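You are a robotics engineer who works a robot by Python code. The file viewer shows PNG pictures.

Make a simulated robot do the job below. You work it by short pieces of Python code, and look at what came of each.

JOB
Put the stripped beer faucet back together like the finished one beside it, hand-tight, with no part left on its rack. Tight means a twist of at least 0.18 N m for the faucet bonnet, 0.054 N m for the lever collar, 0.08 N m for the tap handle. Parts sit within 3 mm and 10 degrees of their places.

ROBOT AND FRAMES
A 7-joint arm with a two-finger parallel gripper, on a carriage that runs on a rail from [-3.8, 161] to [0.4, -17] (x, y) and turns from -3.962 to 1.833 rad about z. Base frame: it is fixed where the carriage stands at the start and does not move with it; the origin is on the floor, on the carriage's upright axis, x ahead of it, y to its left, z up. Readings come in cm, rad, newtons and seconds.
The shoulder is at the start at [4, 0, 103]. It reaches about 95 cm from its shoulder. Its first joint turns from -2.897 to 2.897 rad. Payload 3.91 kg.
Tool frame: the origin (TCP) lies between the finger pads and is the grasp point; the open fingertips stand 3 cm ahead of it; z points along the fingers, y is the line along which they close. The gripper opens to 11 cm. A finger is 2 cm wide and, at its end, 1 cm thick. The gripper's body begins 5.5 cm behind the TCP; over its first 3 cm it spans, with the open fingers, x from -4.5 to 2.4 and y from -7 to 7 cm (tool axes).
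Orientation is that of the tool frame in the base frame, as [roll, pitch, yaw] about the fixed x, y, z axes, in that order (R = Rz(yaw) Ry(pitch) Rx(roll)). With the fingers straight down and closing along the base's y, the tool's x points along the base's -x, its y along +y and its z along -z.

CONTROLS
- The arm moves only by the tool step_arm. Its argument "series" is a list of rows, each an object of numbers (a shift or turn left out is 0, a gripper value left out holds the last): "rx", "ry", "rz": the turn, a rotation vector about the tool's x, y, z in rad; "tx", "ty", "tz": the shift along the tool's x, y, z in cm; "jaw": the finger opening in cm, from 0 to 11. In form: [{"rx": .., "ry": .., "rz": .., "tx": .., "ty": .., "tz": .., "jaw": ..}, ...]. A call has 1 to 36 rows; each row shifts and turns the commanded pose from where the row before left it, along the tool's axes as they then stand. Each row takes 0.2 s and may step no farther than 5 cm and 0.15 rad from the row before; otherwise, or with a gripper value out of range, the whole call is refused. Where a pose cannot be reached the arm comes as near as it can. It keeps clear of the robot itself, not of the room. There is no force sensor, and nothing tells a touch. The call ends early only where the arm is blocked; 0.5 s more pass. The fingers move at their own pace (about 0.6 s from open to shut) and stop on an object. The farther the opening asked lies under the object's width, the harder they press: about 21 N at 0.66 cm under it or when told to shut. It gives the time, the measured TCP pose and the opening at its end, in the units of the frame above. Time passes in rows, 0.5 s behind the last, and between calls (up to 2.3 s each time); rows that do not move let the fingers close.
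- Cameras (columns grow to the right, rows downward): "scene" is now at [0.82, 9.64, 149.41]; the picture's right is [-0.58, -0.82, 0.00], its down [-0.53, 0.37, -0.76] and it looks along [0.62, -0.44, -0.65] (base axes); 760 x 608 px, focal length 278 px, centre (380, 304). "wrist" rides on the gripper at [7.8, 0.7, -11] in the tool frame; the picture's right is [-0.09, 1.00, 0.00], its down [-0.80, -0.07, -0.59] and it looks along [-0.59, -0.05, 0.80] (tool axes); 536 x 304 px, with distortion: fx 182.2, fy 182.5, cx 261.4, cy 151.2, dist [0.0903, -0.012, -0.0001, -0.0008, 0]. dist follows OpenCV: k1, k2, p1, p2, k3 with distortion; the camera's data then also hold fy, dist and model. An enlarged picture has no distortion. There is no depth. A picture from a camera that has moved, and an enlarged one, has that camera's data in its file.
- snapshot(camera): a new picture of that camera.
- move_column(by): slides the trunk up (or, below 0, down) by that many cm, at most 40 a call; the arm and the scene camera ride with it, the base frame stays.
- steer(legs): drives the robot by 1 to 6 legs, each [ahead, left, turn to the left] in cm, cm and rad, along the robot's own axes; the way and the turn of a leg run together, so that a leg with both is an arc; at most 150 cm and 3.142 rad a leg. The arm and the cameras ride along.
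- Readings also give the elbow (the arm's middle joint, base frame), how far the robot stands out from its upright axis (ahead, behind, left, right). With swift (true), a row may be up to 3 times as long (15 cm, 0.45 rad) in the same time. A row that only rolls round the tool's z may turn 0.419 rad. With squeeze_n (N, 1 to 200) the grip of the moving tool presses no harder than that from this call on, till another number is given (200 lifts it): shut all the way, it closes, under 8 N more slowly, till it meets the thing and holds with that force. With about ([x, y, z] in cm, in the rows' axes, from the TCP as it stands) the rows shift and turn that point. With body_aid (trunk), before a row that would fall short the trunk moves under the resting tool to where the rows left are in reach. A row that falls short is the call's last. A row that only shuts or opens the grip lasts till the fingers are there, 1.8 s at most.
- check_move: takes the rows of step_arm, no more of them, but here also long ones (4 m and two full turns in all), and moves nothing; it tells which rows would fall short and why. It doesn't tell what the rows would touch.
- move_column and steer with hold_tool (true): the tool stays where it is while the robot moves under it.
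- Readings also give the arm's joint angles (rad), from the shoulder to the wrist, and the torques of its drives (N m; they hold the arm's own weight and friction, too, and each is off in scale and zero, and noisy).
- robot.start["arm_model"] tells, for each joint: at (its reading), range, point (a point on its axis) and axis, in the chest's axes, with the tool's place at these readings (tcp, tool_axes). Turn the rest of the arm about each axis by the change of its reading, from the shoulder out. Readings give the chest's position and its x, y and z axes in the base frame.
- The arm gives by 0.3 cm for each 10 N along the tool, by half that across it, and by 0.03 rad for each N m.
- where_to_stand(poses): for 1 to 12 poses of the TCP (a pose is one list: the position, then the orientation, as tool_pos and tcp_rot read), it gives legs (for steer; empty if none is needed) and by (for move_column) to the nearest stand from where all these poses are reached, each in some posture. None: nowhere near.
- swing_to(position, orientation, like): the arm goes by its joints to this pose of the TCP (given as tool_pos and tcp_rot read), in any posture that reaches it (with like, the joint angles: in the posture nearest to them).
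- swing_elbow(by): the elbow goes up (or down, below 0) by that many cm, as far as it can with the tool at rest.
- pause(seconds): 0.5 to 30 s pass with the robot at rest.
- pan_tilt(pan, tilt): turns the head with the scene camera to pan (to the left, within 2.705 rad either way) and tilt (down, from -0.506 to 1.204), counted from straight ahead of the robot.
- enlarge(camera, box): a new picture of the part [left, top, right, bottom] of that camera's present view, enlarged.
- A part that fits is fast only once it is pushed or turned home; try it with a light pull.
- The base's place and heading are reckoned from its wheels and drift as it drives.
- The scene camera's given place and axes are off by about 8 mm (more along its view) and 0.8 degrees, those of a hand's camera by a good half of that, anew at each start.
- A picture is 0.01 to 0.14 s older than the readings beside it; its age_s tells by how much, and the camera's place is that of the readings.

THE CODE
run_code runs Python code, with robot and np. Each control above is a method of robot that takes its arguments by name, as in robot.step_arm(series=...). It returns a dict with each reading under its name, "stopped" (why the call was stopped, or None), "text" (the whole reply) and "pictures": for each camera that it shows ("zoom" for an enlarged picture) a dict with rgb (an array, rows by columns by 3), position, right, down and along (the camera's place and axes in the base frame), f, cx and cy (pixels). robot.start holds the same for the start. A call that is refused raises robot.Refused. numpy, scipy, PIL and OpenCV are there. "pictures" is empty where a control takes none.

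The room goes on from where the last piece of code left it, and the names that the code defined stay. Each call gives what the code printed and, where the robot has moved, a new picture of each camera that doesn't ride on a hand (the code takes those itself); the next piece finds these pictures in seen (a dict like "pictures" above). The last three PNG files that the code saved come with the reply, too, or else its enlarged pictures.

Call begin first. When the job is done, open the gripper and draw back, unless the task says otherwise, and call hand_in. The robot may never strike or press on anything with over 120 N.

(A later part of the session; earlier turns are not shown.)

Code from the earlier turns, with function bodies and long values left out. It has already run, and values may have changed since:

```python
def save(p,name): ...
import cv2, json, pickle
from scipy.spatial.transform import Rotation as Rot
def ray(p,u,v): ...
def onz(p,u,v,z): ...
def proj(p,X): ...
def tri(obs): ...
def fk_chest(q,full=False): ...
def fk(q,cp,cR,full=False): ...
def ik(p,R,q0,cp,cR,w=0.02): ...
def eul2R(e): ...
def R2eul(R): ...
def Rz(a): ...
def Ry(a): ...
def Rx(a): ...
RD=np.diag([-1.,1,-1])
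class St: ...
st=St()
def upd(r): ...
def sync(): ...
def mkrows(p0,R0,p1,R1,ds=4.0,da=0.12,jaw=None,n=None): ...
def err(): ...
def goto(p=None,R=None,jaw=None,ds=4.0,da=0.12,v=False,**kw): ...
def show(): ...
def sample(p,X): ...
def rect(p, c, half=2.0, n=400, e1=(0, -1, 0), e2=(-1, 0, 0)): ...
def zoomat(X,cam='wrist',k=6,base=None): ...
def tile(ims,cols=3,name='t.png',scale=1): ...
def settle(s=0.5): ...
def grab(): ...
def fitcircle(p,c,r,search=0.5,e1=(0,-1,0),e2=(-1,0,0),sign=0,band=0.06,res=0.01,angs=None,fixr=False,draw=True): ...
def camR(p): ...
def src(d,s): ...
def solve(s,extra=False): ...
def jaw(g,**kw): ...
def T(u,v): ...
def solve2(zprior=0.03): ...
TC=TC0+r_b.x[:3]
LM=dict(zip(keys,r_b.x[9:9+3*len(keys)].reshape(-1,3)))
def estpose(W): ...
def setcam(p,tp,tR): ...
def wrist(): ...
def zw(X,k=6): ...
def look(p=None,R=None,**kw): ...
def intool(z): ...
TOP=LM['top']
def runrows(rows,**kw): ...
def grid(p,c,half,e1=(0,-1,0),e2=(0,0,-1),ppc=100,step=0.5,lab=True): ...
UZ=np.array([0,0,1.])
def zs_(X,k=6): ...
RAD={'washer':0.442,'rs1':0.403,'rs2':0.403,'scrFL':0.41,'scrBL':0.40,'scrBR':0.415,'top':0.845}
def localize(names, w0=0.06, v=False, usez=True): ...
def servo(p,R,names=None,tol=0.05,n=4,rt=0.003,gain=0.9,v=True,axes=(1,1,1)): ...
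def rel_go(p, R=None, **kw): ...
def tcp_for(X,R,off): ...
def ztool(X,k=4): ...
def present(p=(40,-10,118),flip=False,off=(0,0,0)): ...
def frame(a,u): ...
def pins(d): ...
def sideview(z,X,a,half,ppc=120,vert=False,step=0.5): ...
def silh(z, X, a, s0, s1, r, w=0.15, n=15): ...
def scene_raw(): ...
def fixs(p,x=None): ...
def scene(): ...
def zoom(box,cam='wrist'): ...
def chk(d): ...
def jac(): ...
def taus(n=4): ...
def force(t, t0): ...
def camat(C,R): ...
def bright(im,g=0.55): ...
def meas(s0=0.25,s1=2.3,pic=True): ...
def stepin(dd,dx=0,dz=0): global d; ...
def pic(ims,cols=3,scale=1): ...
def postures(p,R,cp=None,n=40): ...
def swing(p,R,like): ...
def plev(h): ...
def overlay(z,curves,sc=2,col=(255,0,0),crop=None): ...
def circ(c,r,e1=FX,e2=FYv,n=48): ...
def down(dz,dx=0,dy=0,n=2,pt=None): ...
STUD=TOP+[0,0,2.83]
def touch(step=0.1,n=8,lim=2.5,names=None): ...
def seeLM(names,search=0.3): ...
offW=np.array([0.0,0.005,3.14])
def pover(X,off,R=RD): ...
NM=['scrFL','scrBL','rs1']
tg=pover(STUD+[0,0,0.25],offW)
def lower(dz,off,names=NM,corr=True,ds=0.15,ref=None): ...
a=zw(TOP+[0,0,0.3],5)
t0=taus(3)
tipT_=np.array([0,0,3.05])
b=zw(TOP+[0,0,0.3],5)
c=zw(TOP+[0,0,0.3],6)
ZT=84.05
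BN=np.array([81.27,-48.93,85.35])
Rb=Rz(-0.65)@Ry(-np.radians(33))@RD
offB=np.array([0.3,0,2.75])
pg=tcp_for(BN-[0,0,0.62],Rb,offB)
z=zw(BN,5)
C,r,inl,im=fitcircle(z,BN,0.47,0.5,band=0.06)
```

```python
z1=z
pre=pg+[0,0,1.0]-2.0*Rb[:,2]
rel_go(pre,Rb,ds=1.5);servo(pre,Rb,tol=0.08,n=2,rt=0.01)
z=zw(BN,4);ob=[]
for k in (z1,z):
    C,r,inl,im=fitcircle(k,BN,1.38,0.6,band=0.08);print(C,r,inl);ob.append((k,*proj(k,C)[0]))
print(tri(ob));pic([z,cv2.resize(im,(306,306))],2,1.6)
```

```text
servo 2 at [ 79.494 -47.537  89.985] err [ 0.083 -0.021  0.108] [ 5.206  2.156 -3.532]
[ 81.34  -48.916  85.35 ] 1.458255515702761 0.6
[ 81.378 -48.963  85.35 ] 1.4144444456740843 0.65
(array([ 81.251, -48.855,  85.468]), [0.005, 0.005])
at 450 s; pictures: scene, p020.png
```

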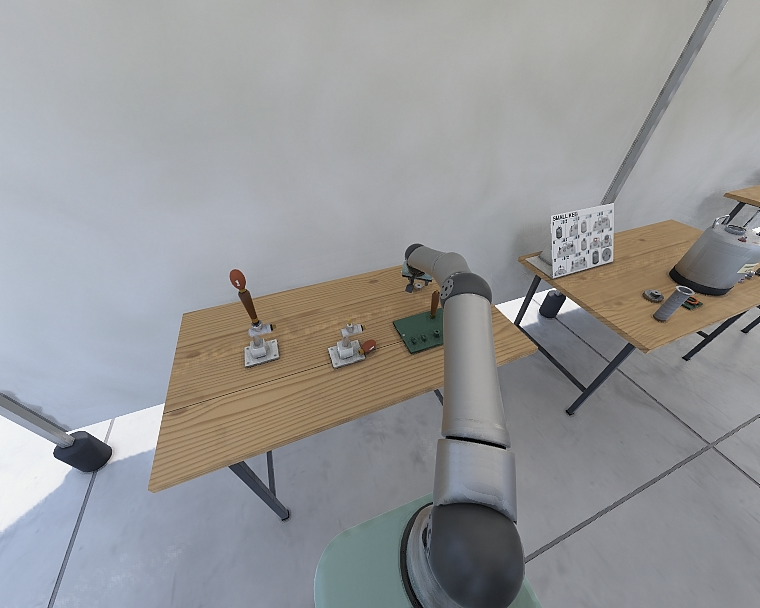

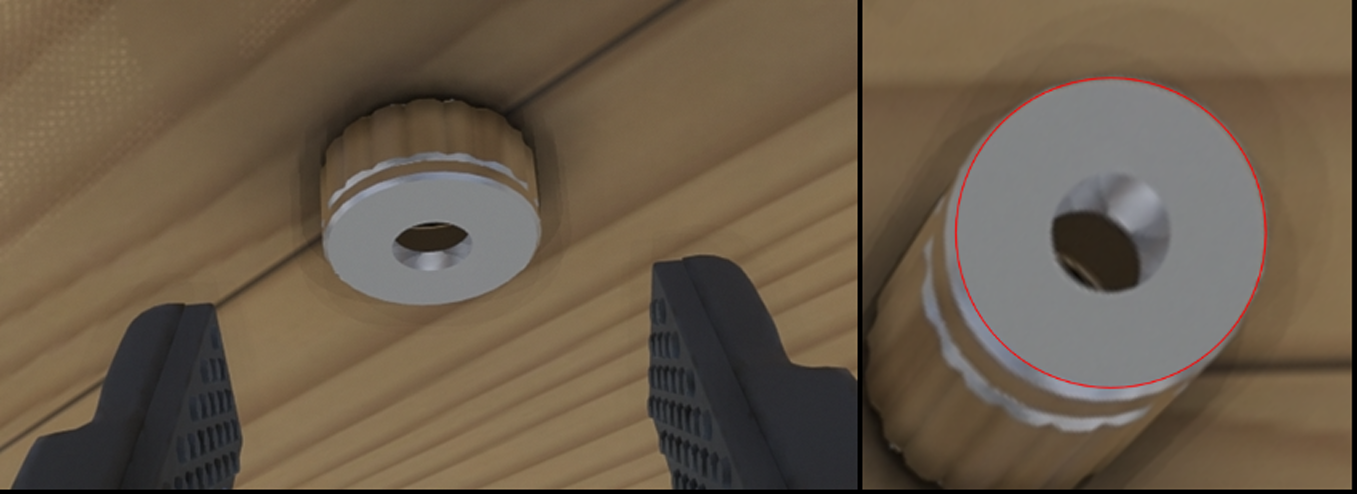

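```python
BN=np.array([81.3,-48.9,85.4]);pg=tcp_for(BN-[0,0,0.62],Rb,offB)
rel_go(pg+[0,0,0.5],Rb,ds=0.7,jaw=4.2);t0=taus(2);wrist();rel_go(pg,Rb,ds=0.25);servo(pg,Rb,tol=0.06,n=1,rt=0.02);print(force(taus(2),t0))
a=ztool([0,0,2.5],4)
print(jaw(0,squeeze_n=15));look();pgB=st.pe.copy();RgB=st.Re.copy()
goto(st.pc+[0,0,2.5],ds=0.6);look();b=ztool([0,0,2.5],4);show();pic([a,b],2,1.6)
```

```text
servo 0 at [ 80.361 -48.104  87.3  ] err [0.053 0.042 0.05 ] [-1.67  -2.971 -4.059]
[ 0.168 -0.208 -0.393]
2.93
p [ 80.33 -48.27  89.59] e [-0.007 -0.373 -0.028] [-0.002 -0.008 -0.006] gap 2.93 q [ 0.525  1.272  0.506  0.77  -0.93   0.71   0.742] tau [ -0.15 -29.23   2.94  -6.93  -0.37  -0.46  -0.02]
at 458 s; pictures: scene, p021.png
```

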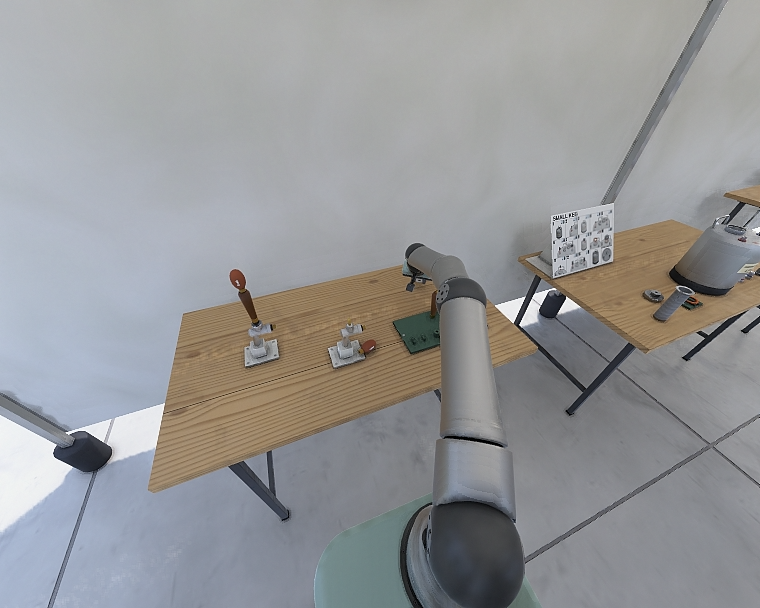

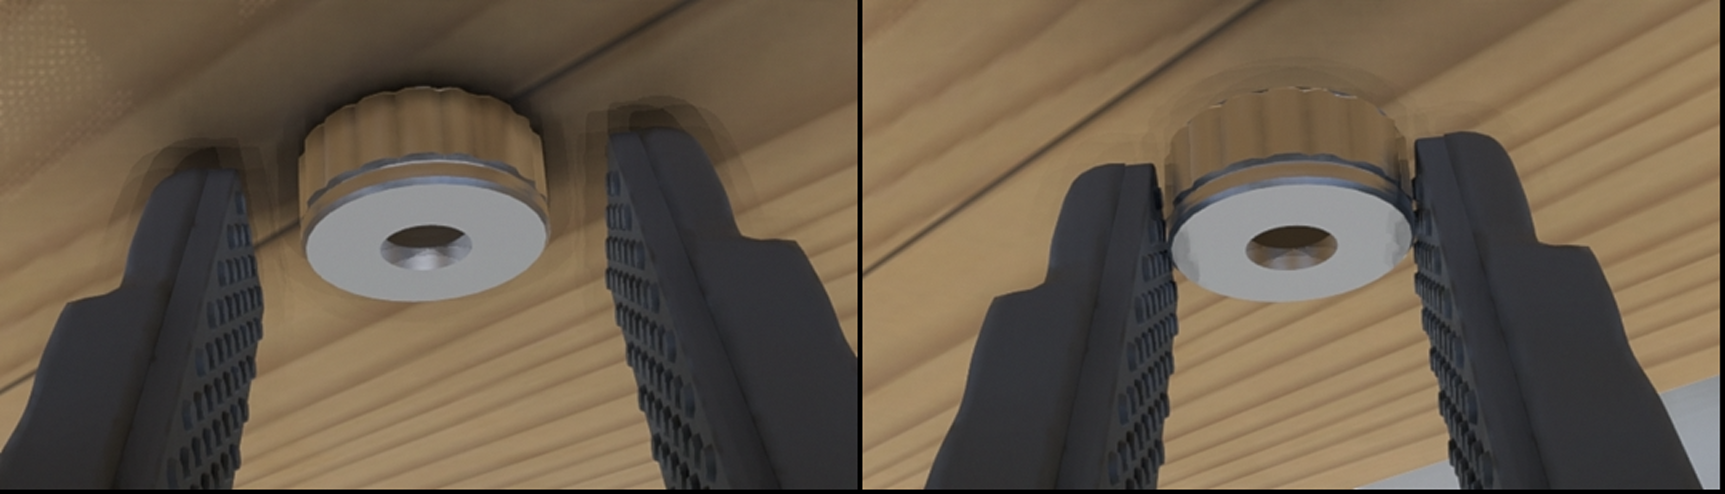

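```python
goto([78.5,-46.5,99],ds=2.5);goto([70,-37,105]);Rb2=Ry(-np.radians(33))@RD
goto([56,-29,104],Rb2)
B2=np.array([49.5,-28,85.4]);pq=tcp_for(B2-[0,0,0.62],Rb2,offB)
goto(pq+[0,0,8]);goto(pq+[0,0,3]);look();rel_go(pq+[0,0,0.45],Rb2,ds=0.8);t0=taus(3);wrist();print(st.pe-pq)
touch(0.12,7,1.5)
goto(st.pc+[0,0,0.08]);jaw(3.3,squeeze_n=6);jaw(4.6)
goto(st.pc+[0,0,4],ds=1);look(np.r_[B2[:2],92],RD);localize(['rs1'],v=True)
z=zw(B2,4);C,r,inl,im=fitcircle(z,B2,1.40,0.6,band=0.08);print(C,r,inl);C2,r,inl,im2=fitcircle(z,B2,0.52,0.6,band=0.06);print(C2,r,inl);pic([z,cv2.resize(im,(306,306)),cv2.resize(im2,(306,306))],3,1.6)
```

```text
[0.225 0.105 0.521]
[ 48.435 -27.924  87.6  ] [ 0.268  0.121 -0.279]
[ 48.456 -27.772  87.619] [0.034 0.033 0.309]
[ 48.512 -27.769  87.483] [ 0.526 -0.221 -0.6  ]
[ 48.481 -27.879  87.459] [ 0.169 -0.094  0.008]
[ 48.44  -27.85   87.299] [0.065 0.012 0.073]
[ 48.388 -27.934  87.245] [-0.541  0.096 -1.714]
loc [0.045 0.016 0.038] [ 0.022 -0.307  0.106] [('rs1', np.float64(1.0))] [0.1 0.2]
[ 49.73  -27.883  85.4  ] 1.4058372957990424 0.6916666666666667
[ 49.726 -27.885  85.4  ] 0.5342502257500983 0.8416666666666667
at 482 s; pictures: scene, p022.png
```

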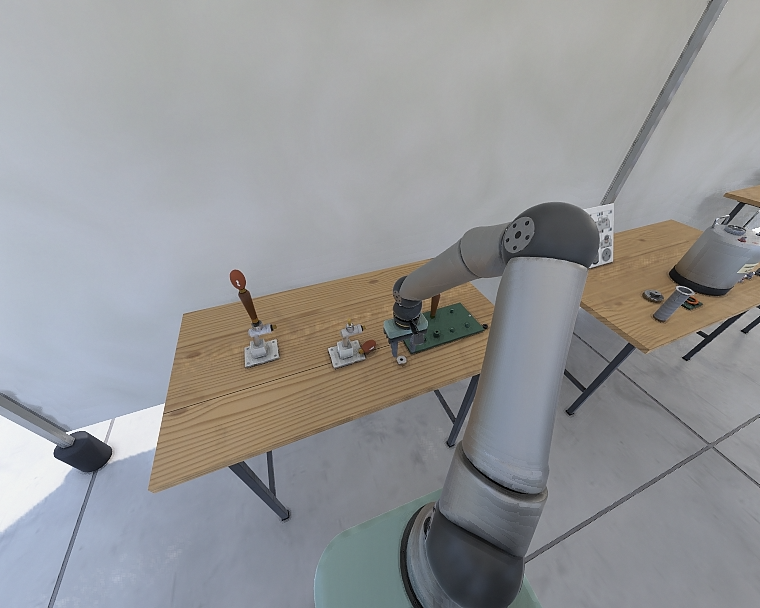

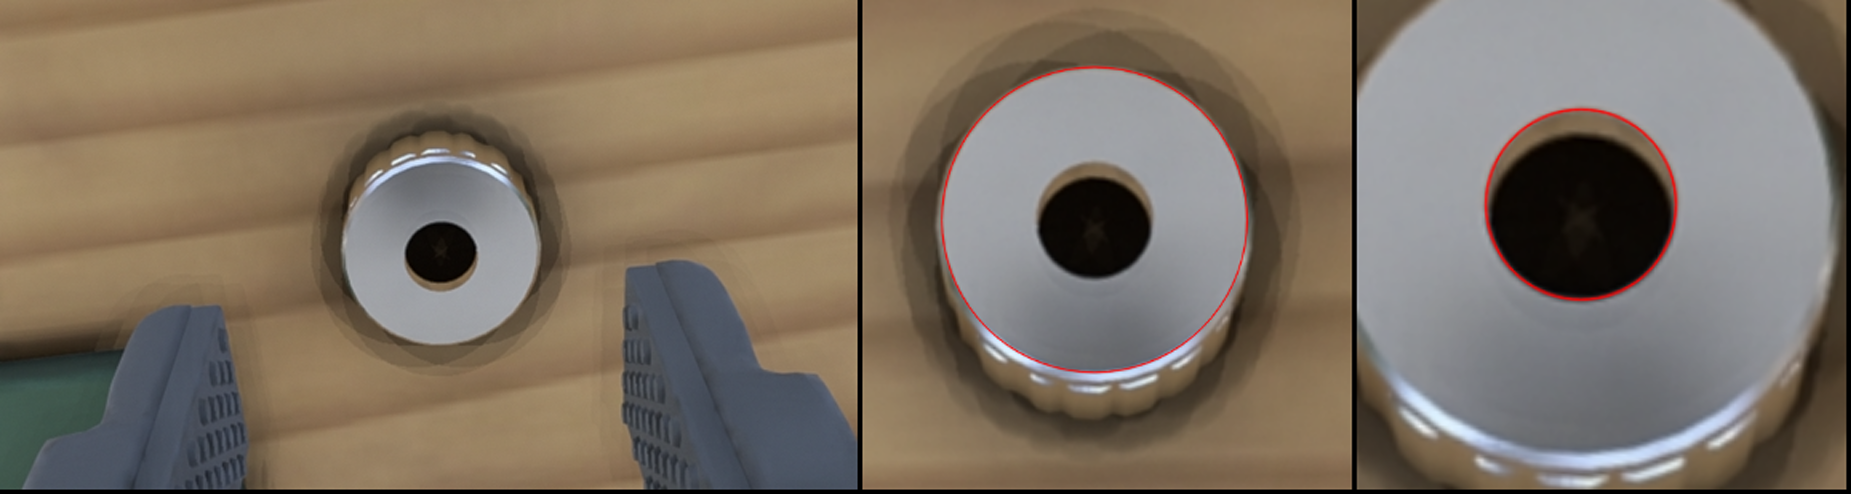

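```python
B2=np.array([49.728,-27.884,85.4]);LM['bon']=B2.copy();RAD['bon']=0.533
pg=np.r_[B2[:2],ZT+3.05+0.15]
rel_go(pg+[0,0,1],RD,ds=1,jaw=4.0);servo(pg+[0,0,0.05],RD,['bon'],tol=0.05,n=3,rt=0.004)
print(jaw(0,squeeze_n=15));look();zg=st.pe[2]
goto(st.pc+[0,0,3],ds=0.8);look();z=intool(ztool([0,0,1.9],5))
zt=zg-85.4
C,r,inl,im=fitcircle(z,[0,0,zt],0.533,0.3,e1=(0,1,0),e2=(-1,0,0),band=0.05);print(C,r,inl)
offBn=np.array([C[0],C[1],zt+1.35]);print(offBn)
goto([52,-25,107],RD,ds=3);goto(pover(STUD+[0,0,2.5],offBn),RD);look();localize(NM)
tg=pover(STUD+[0,0,0.3],offBn);rel_go(tg,RD,ds=0.6);servo(tg,RD,NM,tol=0.04,n=4,rt=0.005)
scene();pic([z,zw(STUD,3.5),zs_(STUD)['rgb'][150:456,112:648]],3,1.2)
```

```text
servo 2 at [ 49.681 -27.899  87.323] err [-0.047 -0.015  0.023] [ 1.559  2.934 -3.163]
2.9
[-0.046 -0.003  1.922] 0.5427599881331815 0.8916666666666667
[-0.046 -0.003  3.272]
servo 3 at [ 58.31  -14.636 102.773] err [ 0.011 -0.019 -0.021] [ 0.378  3.168 -2.785]
at 496 s; pictures: scene, p023.png
```

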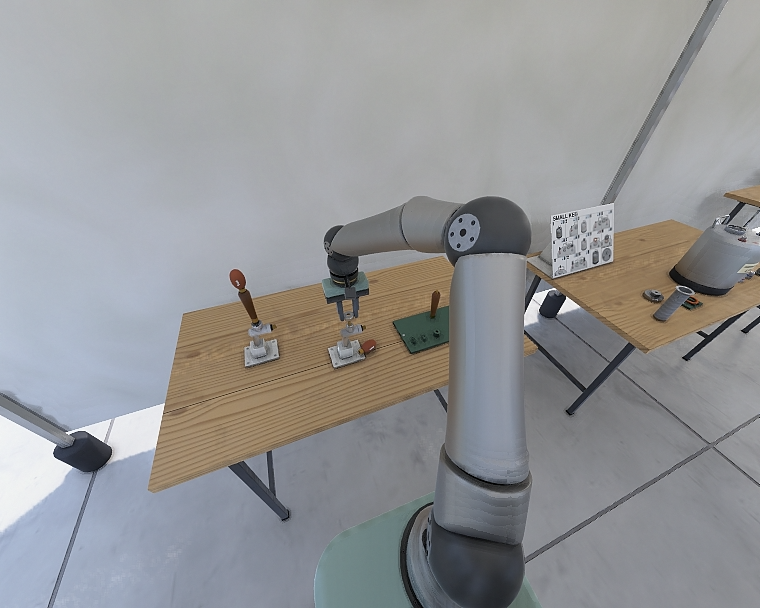

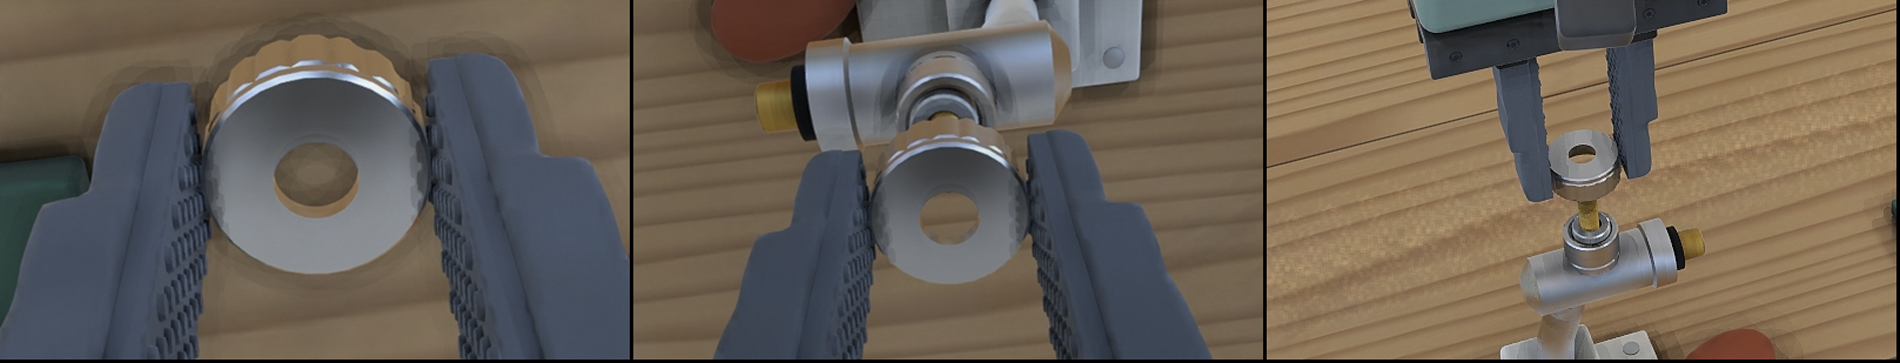

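```python
t0=taus(3)
for dz in [0.8,0.4,0.4,0.6,0.5]+[0.12]*9:
    f=lower(dz,offBn)
    if f[2]<-3:break
scene();pic([zw(STUD-[0,0,1.5],4),zs_(STUD)['rgb'][190:496,112:648]],2,1.7)
```

```text
[-0.006 -0.065  2.203] [ 0.085 -0.036 -0.151]
[-0.027 -0.114  1.879] [-0.001 -0.041  0.054]
[ 0.014 -0.051  1.515] [-0.008  0.064  0.024]
[-0.046  0.048  0.854] [-0.021  0.107  0.234]
[0.031 0.025 0.615] [-0.051  0.08   0.297]
[0.029 0.016 0.388] [-0.078  0.087  0.418]
[0.03  0.007 0.227] [-0.061 -0.068  0.365]
[0.001 0.008 0.078] [ 1.066  0.439 -1.258]
[-0.037  0.008 -0.029] [1.209 0.411 0.503]
[-0.027 -0.012 -0.153] [ 3.11  -0.127 -0.03 ]
[-0.05  0.01 -0.19] [ 3.902  1.73  -2.168]
[-0.043  0.005 -0.207] [ 4.502  1.786 -5.029]
at 519 s; pictures: scene, p024.png
```

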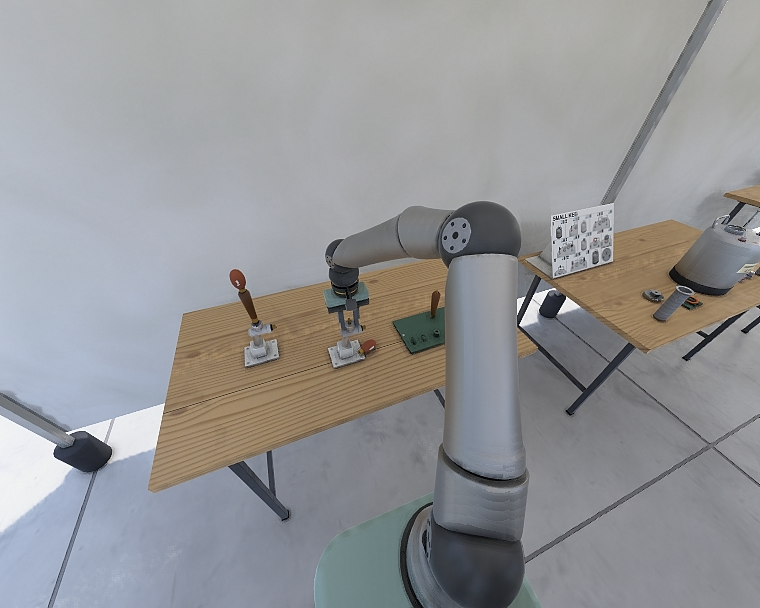

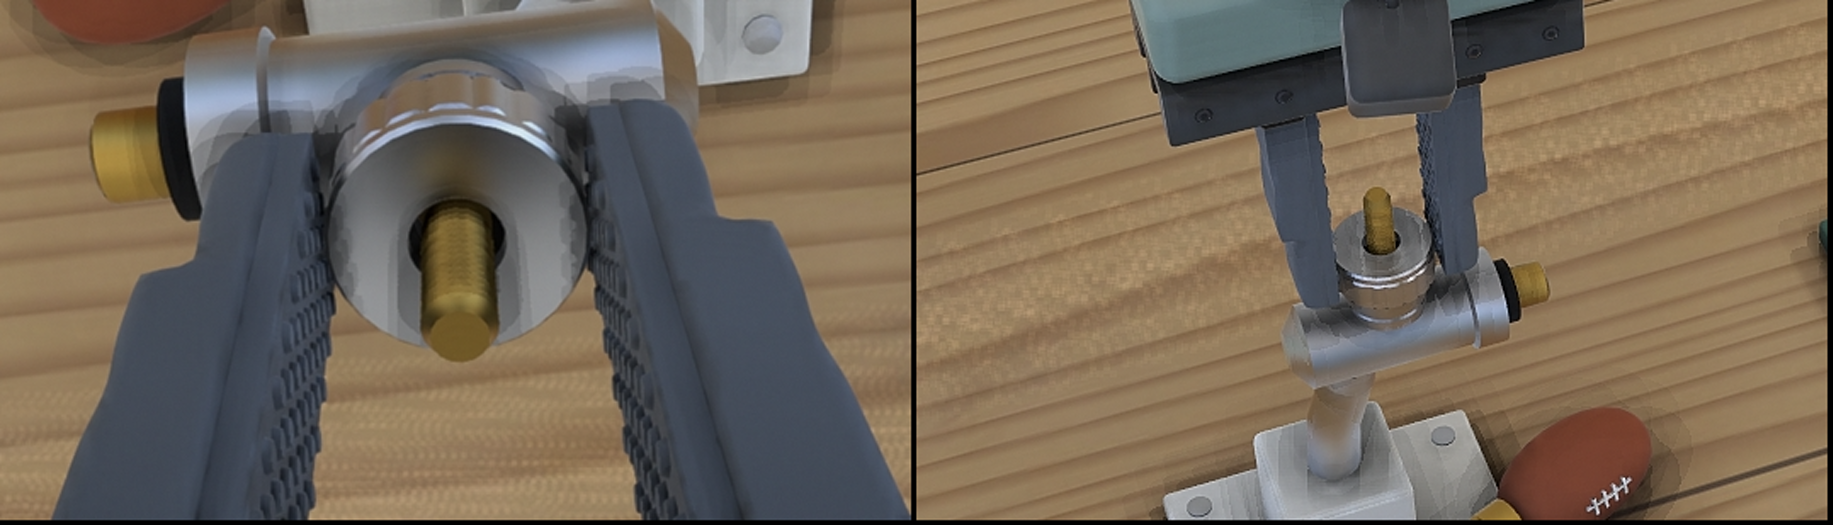

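```python
goto(st.pc+[-0.15,-0.05,0.05],ds=0.1)
print(force(taus(2),t0))
def turn(a,feed=0.0,step=0.15,**kw):
    # a>0: clockwise seen from above (about the tool's +z)
    n=max(1,int(np.ceil(abs(a)/step-1e-9)))
    return runrows([dict(rz=a/n,tz=feed/n) for i in range(n)],**kw)
def yaw():
    x=-st.R[:,0];return np.arctan2(x[1],x[0])
print(jaw(0,squeeze_n=8))
ims=[]
for i in range(4):
    turn(0.6,0.015);t=taus(3);wrist();localize(NM);print(round(yaw(),2),st.q[6],'t7',t[6].round(3),st.pe+st.Re@offBn-TOP,force(t,t0),[x[0] for x in st.lm if x[3]>.5])
    ims.append(rect(intool(ztool([0,0,2.2],5)),[0,0,1.92],2.0,400,(0,1,0),(-1,0,0)))
pic(ims,4)
```

```text
[ 0.159  0.372 -2.622]
2.95
-0.6 0.974 t7 -0.033 [-0.034  0.018 -0.254] [-1.257 -2.952 -2.571] ['scrFL', 'scrBL', 'rs1']
-1.2 1.494 t7 0.013 [-0.009  0.036 -0.232] [-1.434 -3.498 -2.279] ['scrBL']
-1.8 2.014 t7 -0.003 [ 0.005  0.027 -0.282] [-4.883 -5.95   0.414] ['scrBL']
-2.4 2.545 t7 0.02 [ 0.022 -0.009 -0.319] [-6.033 -2.966 -1.687] ['scrFL', 'scrBL', 'rs1']
at 532 s; pictures: scene, p025.png
```

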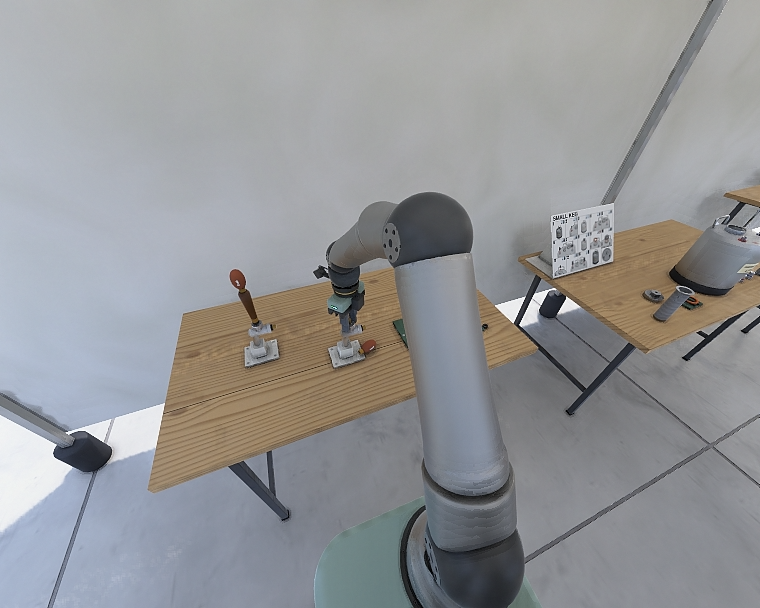

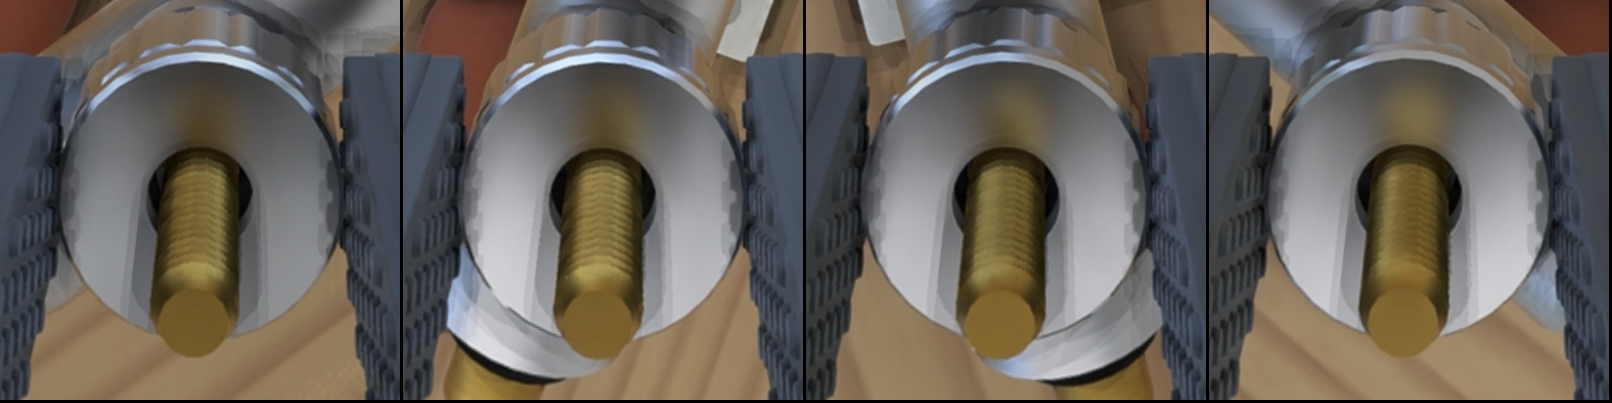

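```python
def axisheight(r0,h0,search=0.35,band=0.05,angs=None,k=5):
    z=zw(TOP+[0,0,h0+0.8],k);C,r,inl,im=fitcircle(z,TOP+[0,0,h0],r0,search,band=band,angs=angs)
    o=z['position'];d=C-o;t=((TOP-o)[:2]@d[:2])/(d[:2]@d[:2]);X=o+t*d
    return X-TOP,r*t,inl,im
def relstud():
    wrist();localize(['stud'],w0=0.2);return st.lm
jaw(3.9);look();localize(['stud','scrFL','scrBL','rs1'],v=True);h=axisheight(1.39,1.05,band=0.06);print(h[:3]);ims=[cv2.resize(h[3],(400,400))]
turn(-2.4,step=0.4);look();localize(['stud']+NM,v=True);h=axisheight(1.39,1.05,band=0.06);print(h[:3]);ims+=[cv2.resize(h[3],(400,400))];print(st.pe-TOP,st.q)
turn(-2.7,step=0.4);look();localize(['stud']+NM,v=True);h=axisheight(1.39,1.05,band=0.06);print(h[:3]);ims+=[cv2.resize(h[3],(400,400))];print(st.pe-TOP,st.q)
pic(ims+[st.W],4)
```

```text
loc [-0.031  0.028 -0.061] [-0.928 -0.085 -0.173] [('stud', np.float64(0.86)), ('scrFL', np.float64(0.59)), ('scrBL', np.float64(0.58)), ('rs1', np.float64(1.0))] [-0.8 -0.5 -0.4 -0.8  0.7  1.1  0.4  0.1]
(array([ 0.005, -0.006,  0.915]), np.float64(1.4163829089044497), np.float64(0.8333333333333334))
loc [ 0.009 -0.007 -0.008] [-0.156 -1.343 -0.517] [('stud', np.float64(0.91)), ('scrFL', np.float64(0.53)), ('scrBL', np.float64(0.68)), ('rs1', np.float64(1.0))] [ 0.2 -1.4 -0.3 -0.7  0.3  2.1 -0.2  0. ]
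(array([-0.   , -0.004,  0.942]), np.float64(1.4189427718189027), np.float64(0.8833333333333333))
[-0.147  0.01   2.929] [ 0.49   0.689  0.759  1.684 -0.55   0.998  0.459]
loc [0.015 0.034 0.01 ] [ 0.073 -0.081 -0.084] [('stud', np.float64(0.87)), ('scrBL', np.float64(0.82))] [-0.1  0.1 -0.  -0.1]
(array([-0.   , -0.   ,  0.897]), np.float64(1.4216466908765943), np.float64(0.8833333333333333))
[-0.142 -0.047  2.924] [ 0.745  0.995  1.274  1.686 -1.004  1.262 -1.95 ]
at 537 s; pictures: scene, p026.png
```

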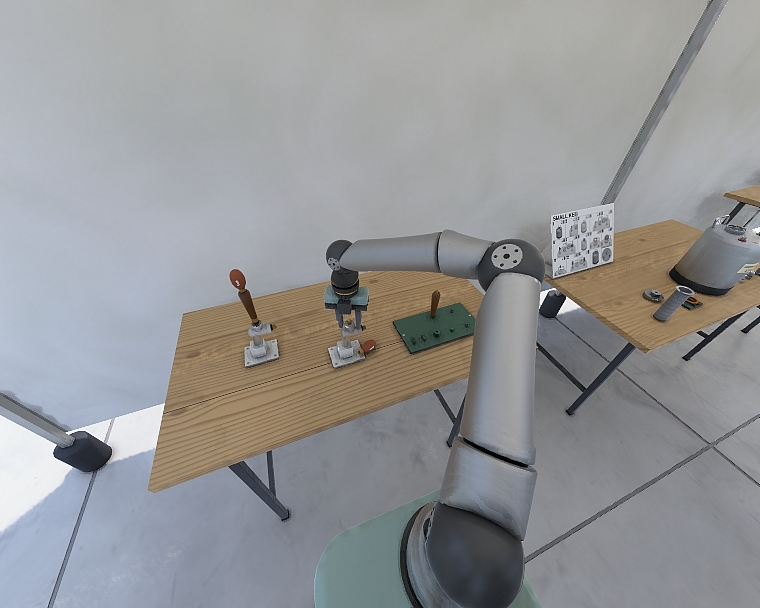

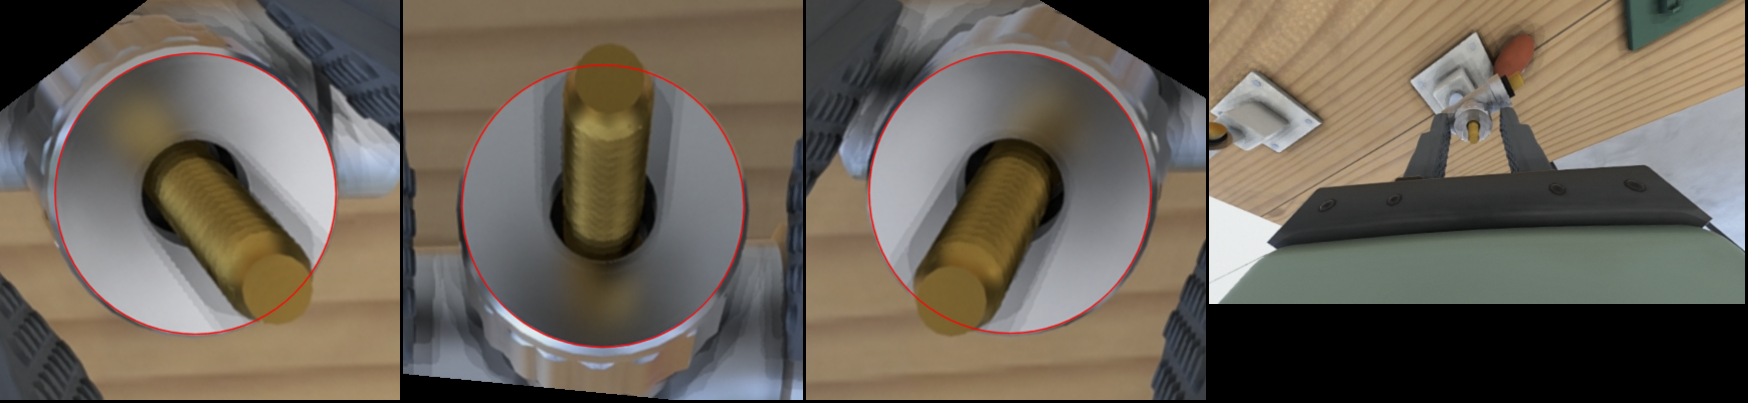

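```python
def center(h,names,tol=0.04,n=3):
    tg=TOP+[0,0,h]
    for i in range(n+1):
        look();localize(names);e=tg-st.pe
        ez=np.cross(st.Re[:,2],[0,0,-1.])
        if (np.abs(e).max()<tol and np.abs(ez).max()<0.005) or i==n:break
        goto(st.pc+0.85*e,Rot.from_rotvec(0.8*ez*(np.abs(ez).max()>0.004)).as_matrix()@st.Rc)
    print('centred',-e,ez*1000)
center(2.85,['stud']+NM)
b7=taus(6)[6];print('bias',b7)
print(jaw(0,squeeze_n=8))
ims=[]
for i in range(9):
    turn(0.6,0.012);t=taus(3);wrist();print(round(yaw(),2),st.q[6],'t7',t[6].round(3),st.pe-TOP)
    ims.append(rect(intool(ztool([0,0,2.2],5)),[0.9,0,1.92],(1.6,1.0),400,(0,1,0),(-1,0,0)))
    if abs(t[6])>0.11:break
pic(ims,4)
```

```text
centred [-0.002  0.016  0.002] [ 2.403 -0.748  0.   ]
bias -0.05000000000000001
2.93
2.1 -1.396 t7 -0.057 [-0.026  0.002  2.885]
1.5 -0.859 t7 -0.023 [-0.001  0.035  2.921]
0.9 -0.33 t7 -0.027 [-0.006 -0.023  2.84 ]
0.3 0.192 t7 -0.023 [-0.012 -0.038  2.879]
-0.3 0.717 t7 -0.02 [-0.004  0.045  2.827]
-0.9 1.237 t7 -0.01 [0.001 0.014 2.859]
-1.49 1.749 t7 -0.08 [0.033 0.038 2.858]
-2.1 2.279 t7 0.01 [ 0.025 -0.038  2.84 ]
-2.69 2.805 t7 -0.09 [ 0.056 -0.005  2.848]
at 567 s; pictures: scene, p027.png
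```

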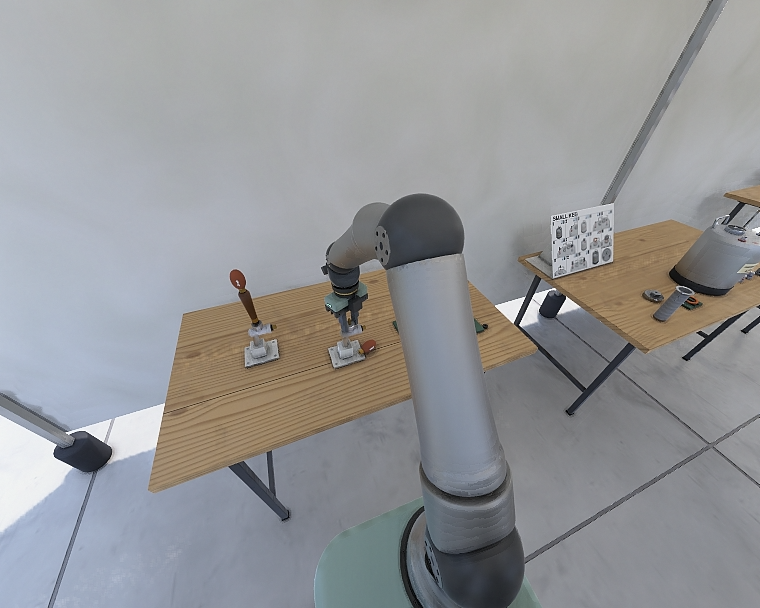

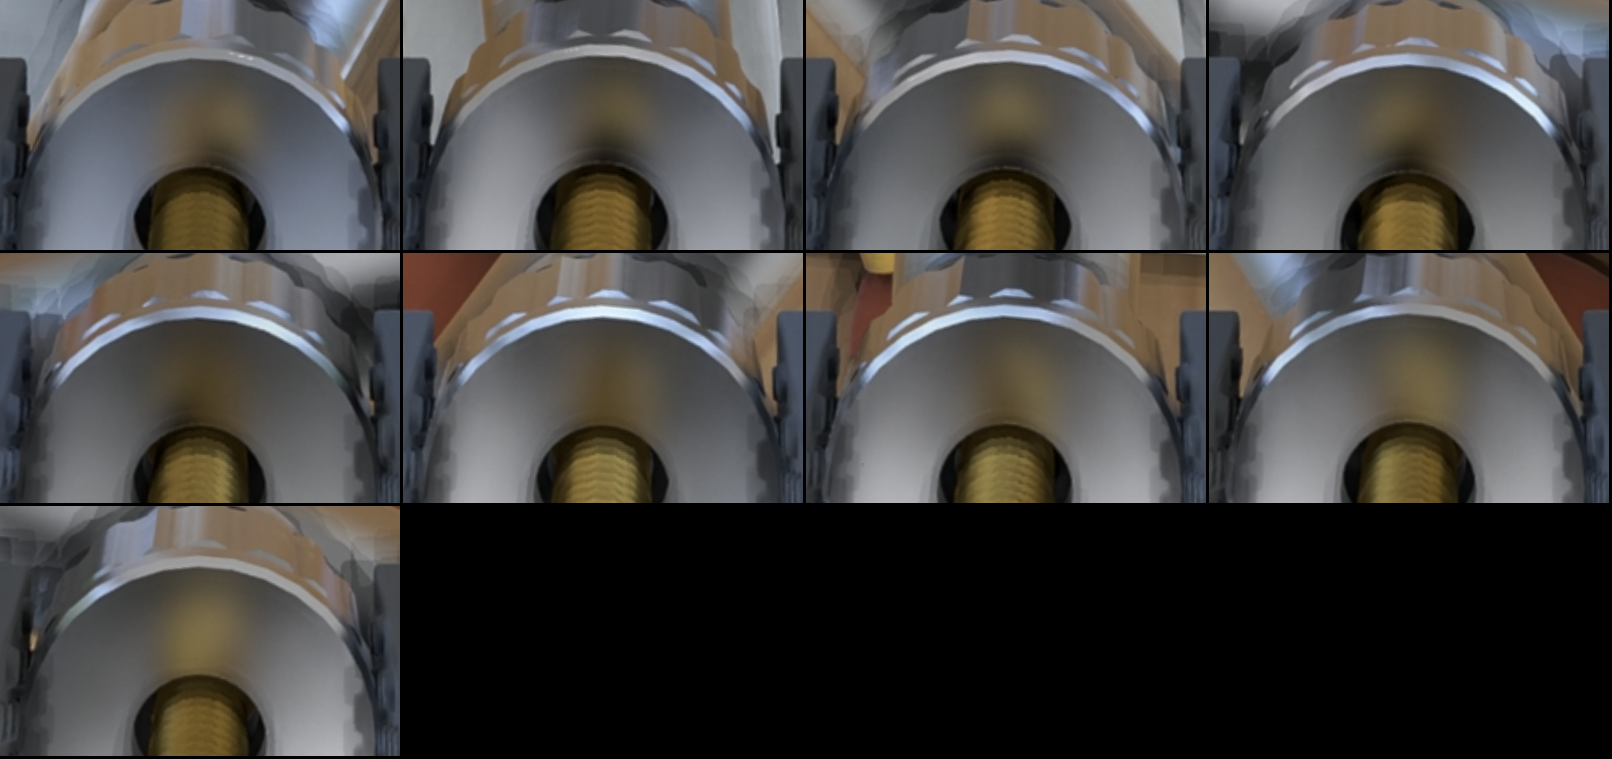

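```python
jaw(3.9);look();localize(['stud']+NM);print(st.pe-TOP);h=axisheight(1.40,0.9,band=0.06);print(h[:3])
turn(-2.7,step=0.4);look();localize(['stud']+NM);h=axisheight(1.40,0.9,band=0.06);print(h[:3],st.pe-TOP)
scene();s=zs_(TOP);pic([sideview(s,TOP,UZ,(2.5,3),150,vert=True),zw(TOP+[0,0,1],5)],2)
```

```text
[0.038 0.002 2.78 ]
(array([ 0.   , -0.001,  0.809]), np.float64(1.4169310334384977), np.float64(0.7))
(array([-0.   , -0.003,  0.823]), np.float64(1.416606897630742), np.float64(0.8833333333333333)) [-0.091  0.078  2.76 ]
at 571 s; pictures: scene, p028.png
```

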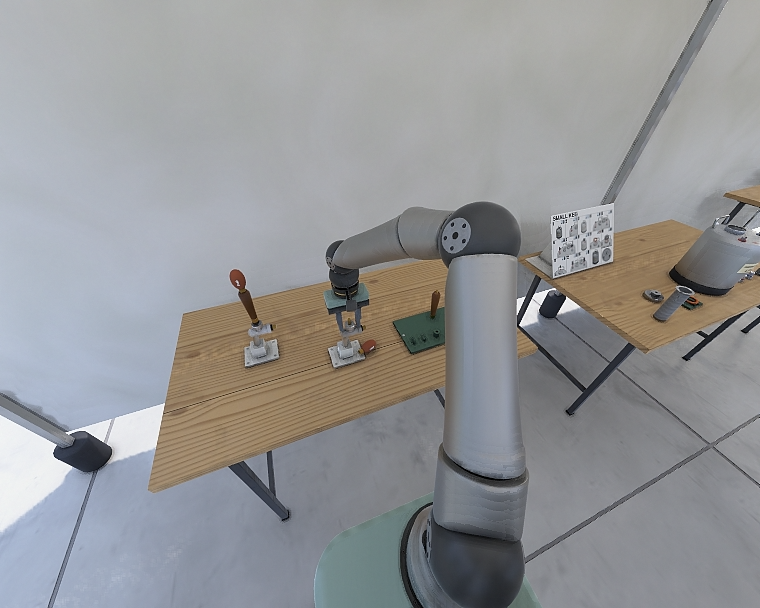

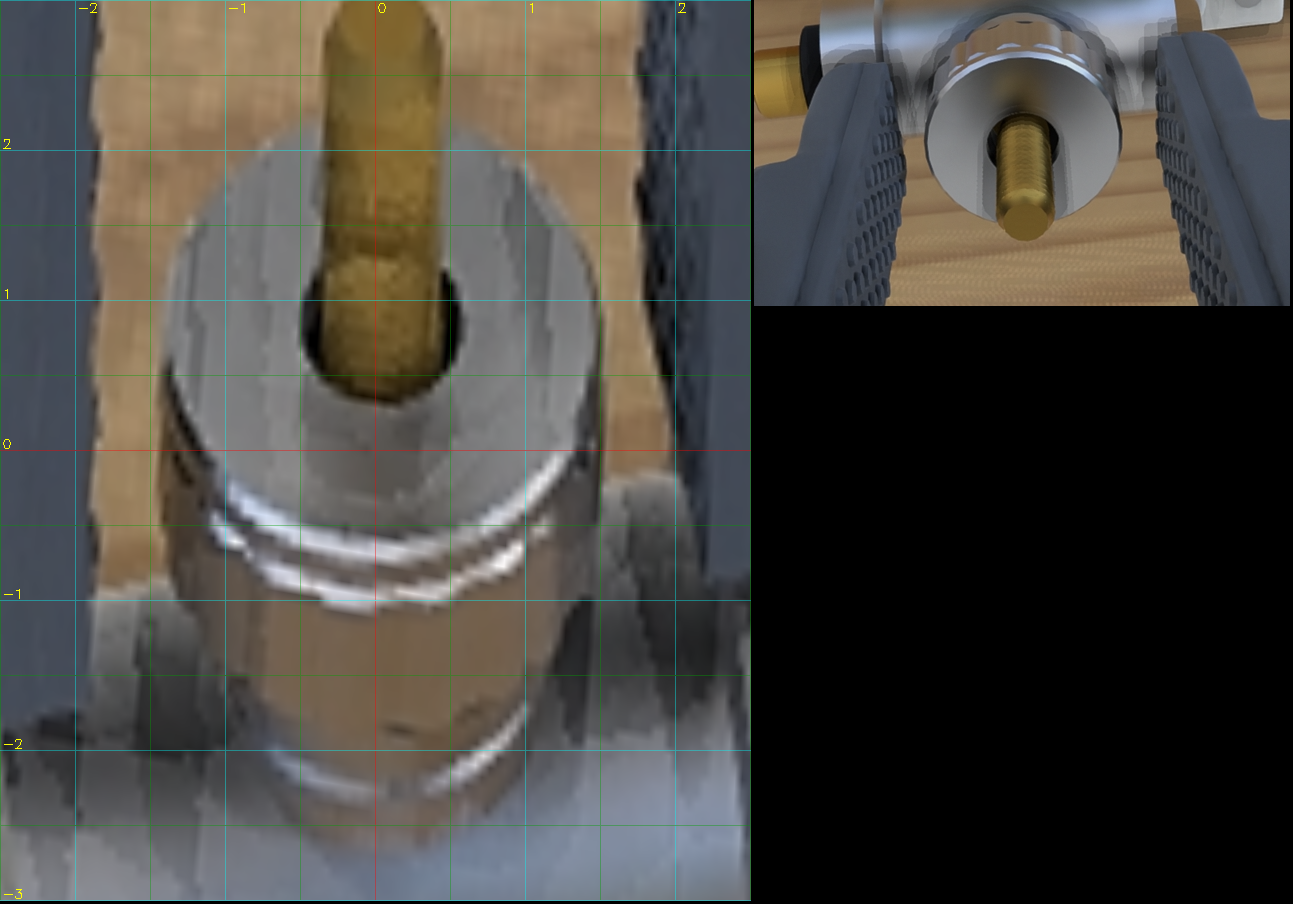

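```python
def stroke(h,names,sq,a0=2.7,n=9,da=0.6,lim=0.1,pitch=0.125,zview=None,b7=-0.03):
    turn(-(a0-yaw()),step=0.4);center(h,names)
    print('gap',jaw(0,squeeze_n=sq));ims=[];hit=False
    for i in range(n):
        turn(da,pitch*da/2/np.pi);t=taus(3);wrist();print(round(yaw(),2),st.q[6],'t7',(t[6]-b7).round(3),st.pe-TOP)
        if zview:ims.append(zview())
        if abs(t[6]-b7)>lim:hit=True;break
    if ims:pic(ims,4)
    return hit
vB=lambda:rect(intool(ztool([0,0,2.2],5)),[0.9,0,1.92],(1.6,1.0),400,(0,1,0),(-1,0,0))
stroke(2.72,['stud']+NM,8,zview=vB)
```

```text
centred [ 0.003  0.018 -0.022] [1.679 0.423 0.   ]
gap 2.91
2.1 -1.396 t7 0.003 [-0.099  0.045  2.645]
1.5 -0.853 t7 0.01 [-0.063  0.095  2.701]
0.9 -0.326 t7 0.02 [0.076 0.073 2.727]
0.3 0.201 t7 0.073 [0.092 0.027 2.626]
-0.31 0.724 t7 -0.007 [ 0.138 -0.069  2.617]
-0.91 1.251 t7 0.047 [ 0.089 -0.059  2.595]
-1.5 1.768 t7 -0.04 [ 0.017 -0.076  2.6  ]
-2.1 2.297 t7 -0.003 [ 0.024 -0.032  2.579]
-2.7 2.806 t7 0.023 [ 0.007 -0.095  2.543]
at 601 s; pictures: scene, p029.png
```

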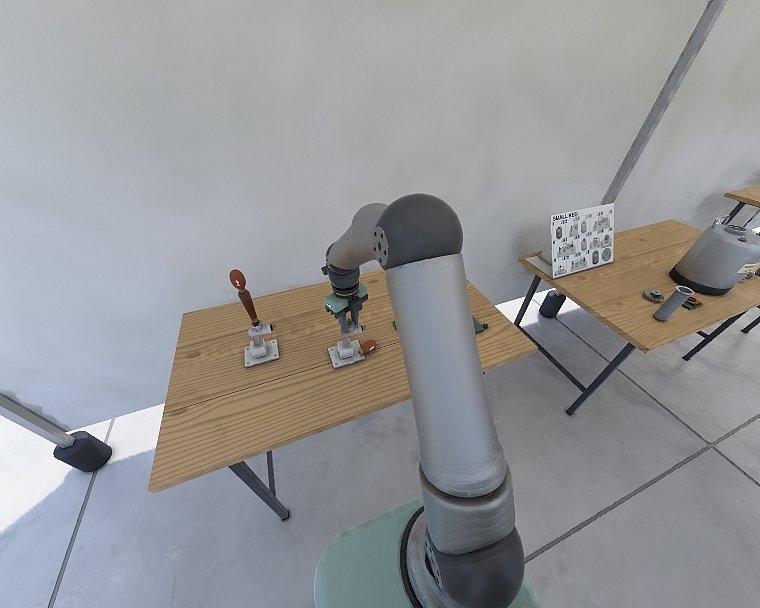

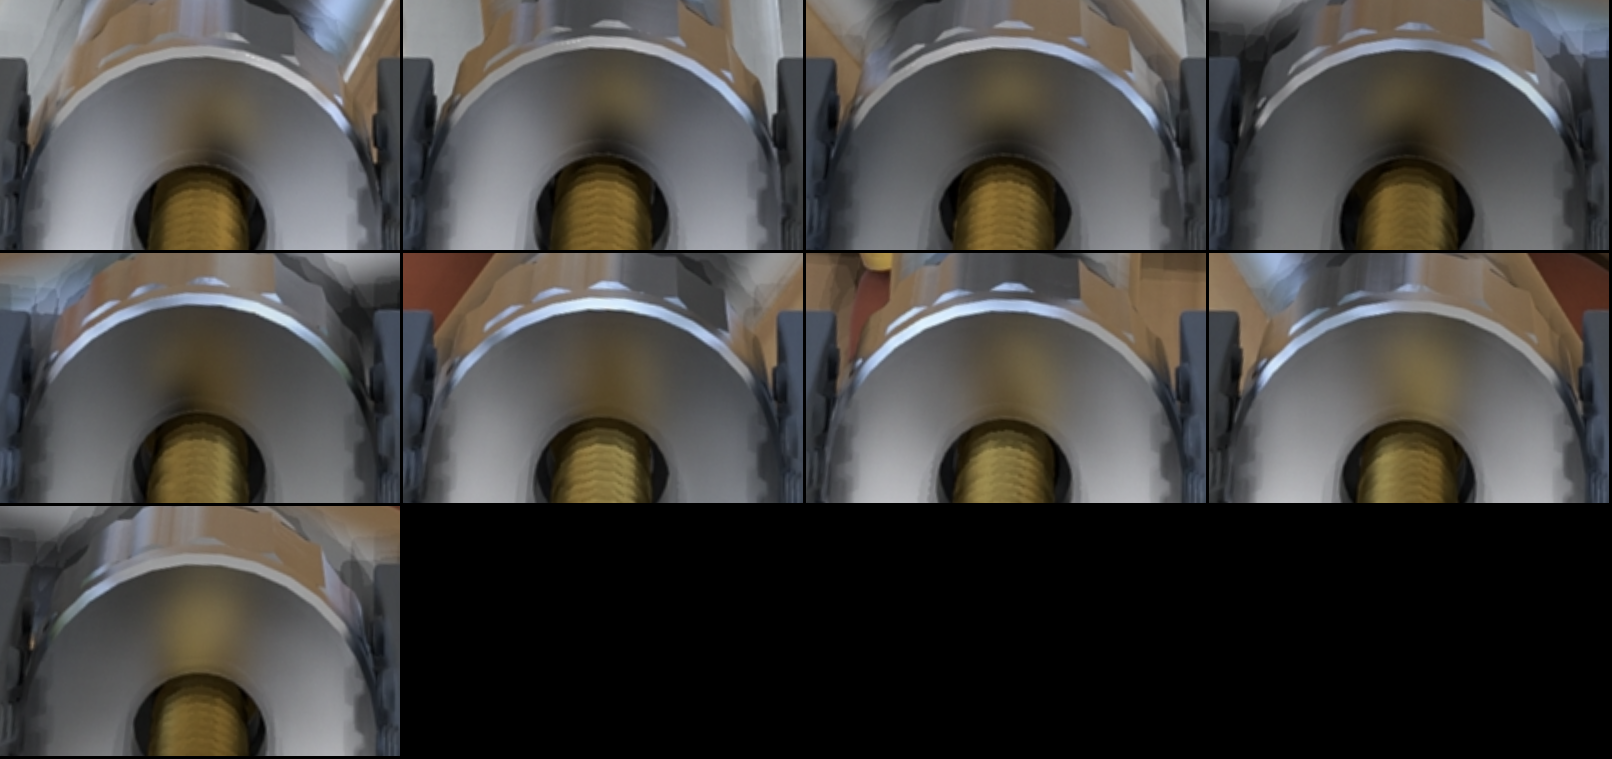

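```python
jaw(3.9);look();localize(['stud']+NM);h=axisheight(1.40,0.7,band=0.06);print(h[:3],st.pe-TOP)
stroke(2.64,['stud']+NM,8,zview=vB,da=0.45,n=12)
```

```text
(array([ 0.002, -0.005,  0.707]), np.float64(1.4176331808391531), np.float64(0.725)) [0.014 0.075 2.692]
centred [0.006 0.064 0.006] [-3.706 -2.881 -0.   ]
gap 2.91
2.25 -1.529 t7 0.027 [-0.027 -0.038  2.598]
1.8 -1.127 t7 0.03 [-0.044  0.137  2.609]
1.35 -0.724 t7 0.03 [-0.012  0.127  2.632]
0.9 -0.319 t7 0.03 [0.072 0.056 2.624]
0.45 0.063 t7 0.047 [0.094 0.071 2.604]
0.0 0.456 t7 0.05 [ 0.084 -0.043  2.634]
-0.45 0.857 t7 0.033 [0.045 0.009 2.607]
-0.89 1.23 t7 0.0 [ 0.027 -0.054  2.595]
-1.34 1.632 t7 -0.003 [0.006 0.005 2.647]
-1.8 2.025 t7 0.03 [ 0.071 -0.015  2.696]
-2.25 2.419 t7 0.047 [-0.031 -0.111  2.573]
-2.7 2.8 t7 0.057 [-0.052 -0.045  2.604]
at 639 s; pictures: scene, p030.png
```

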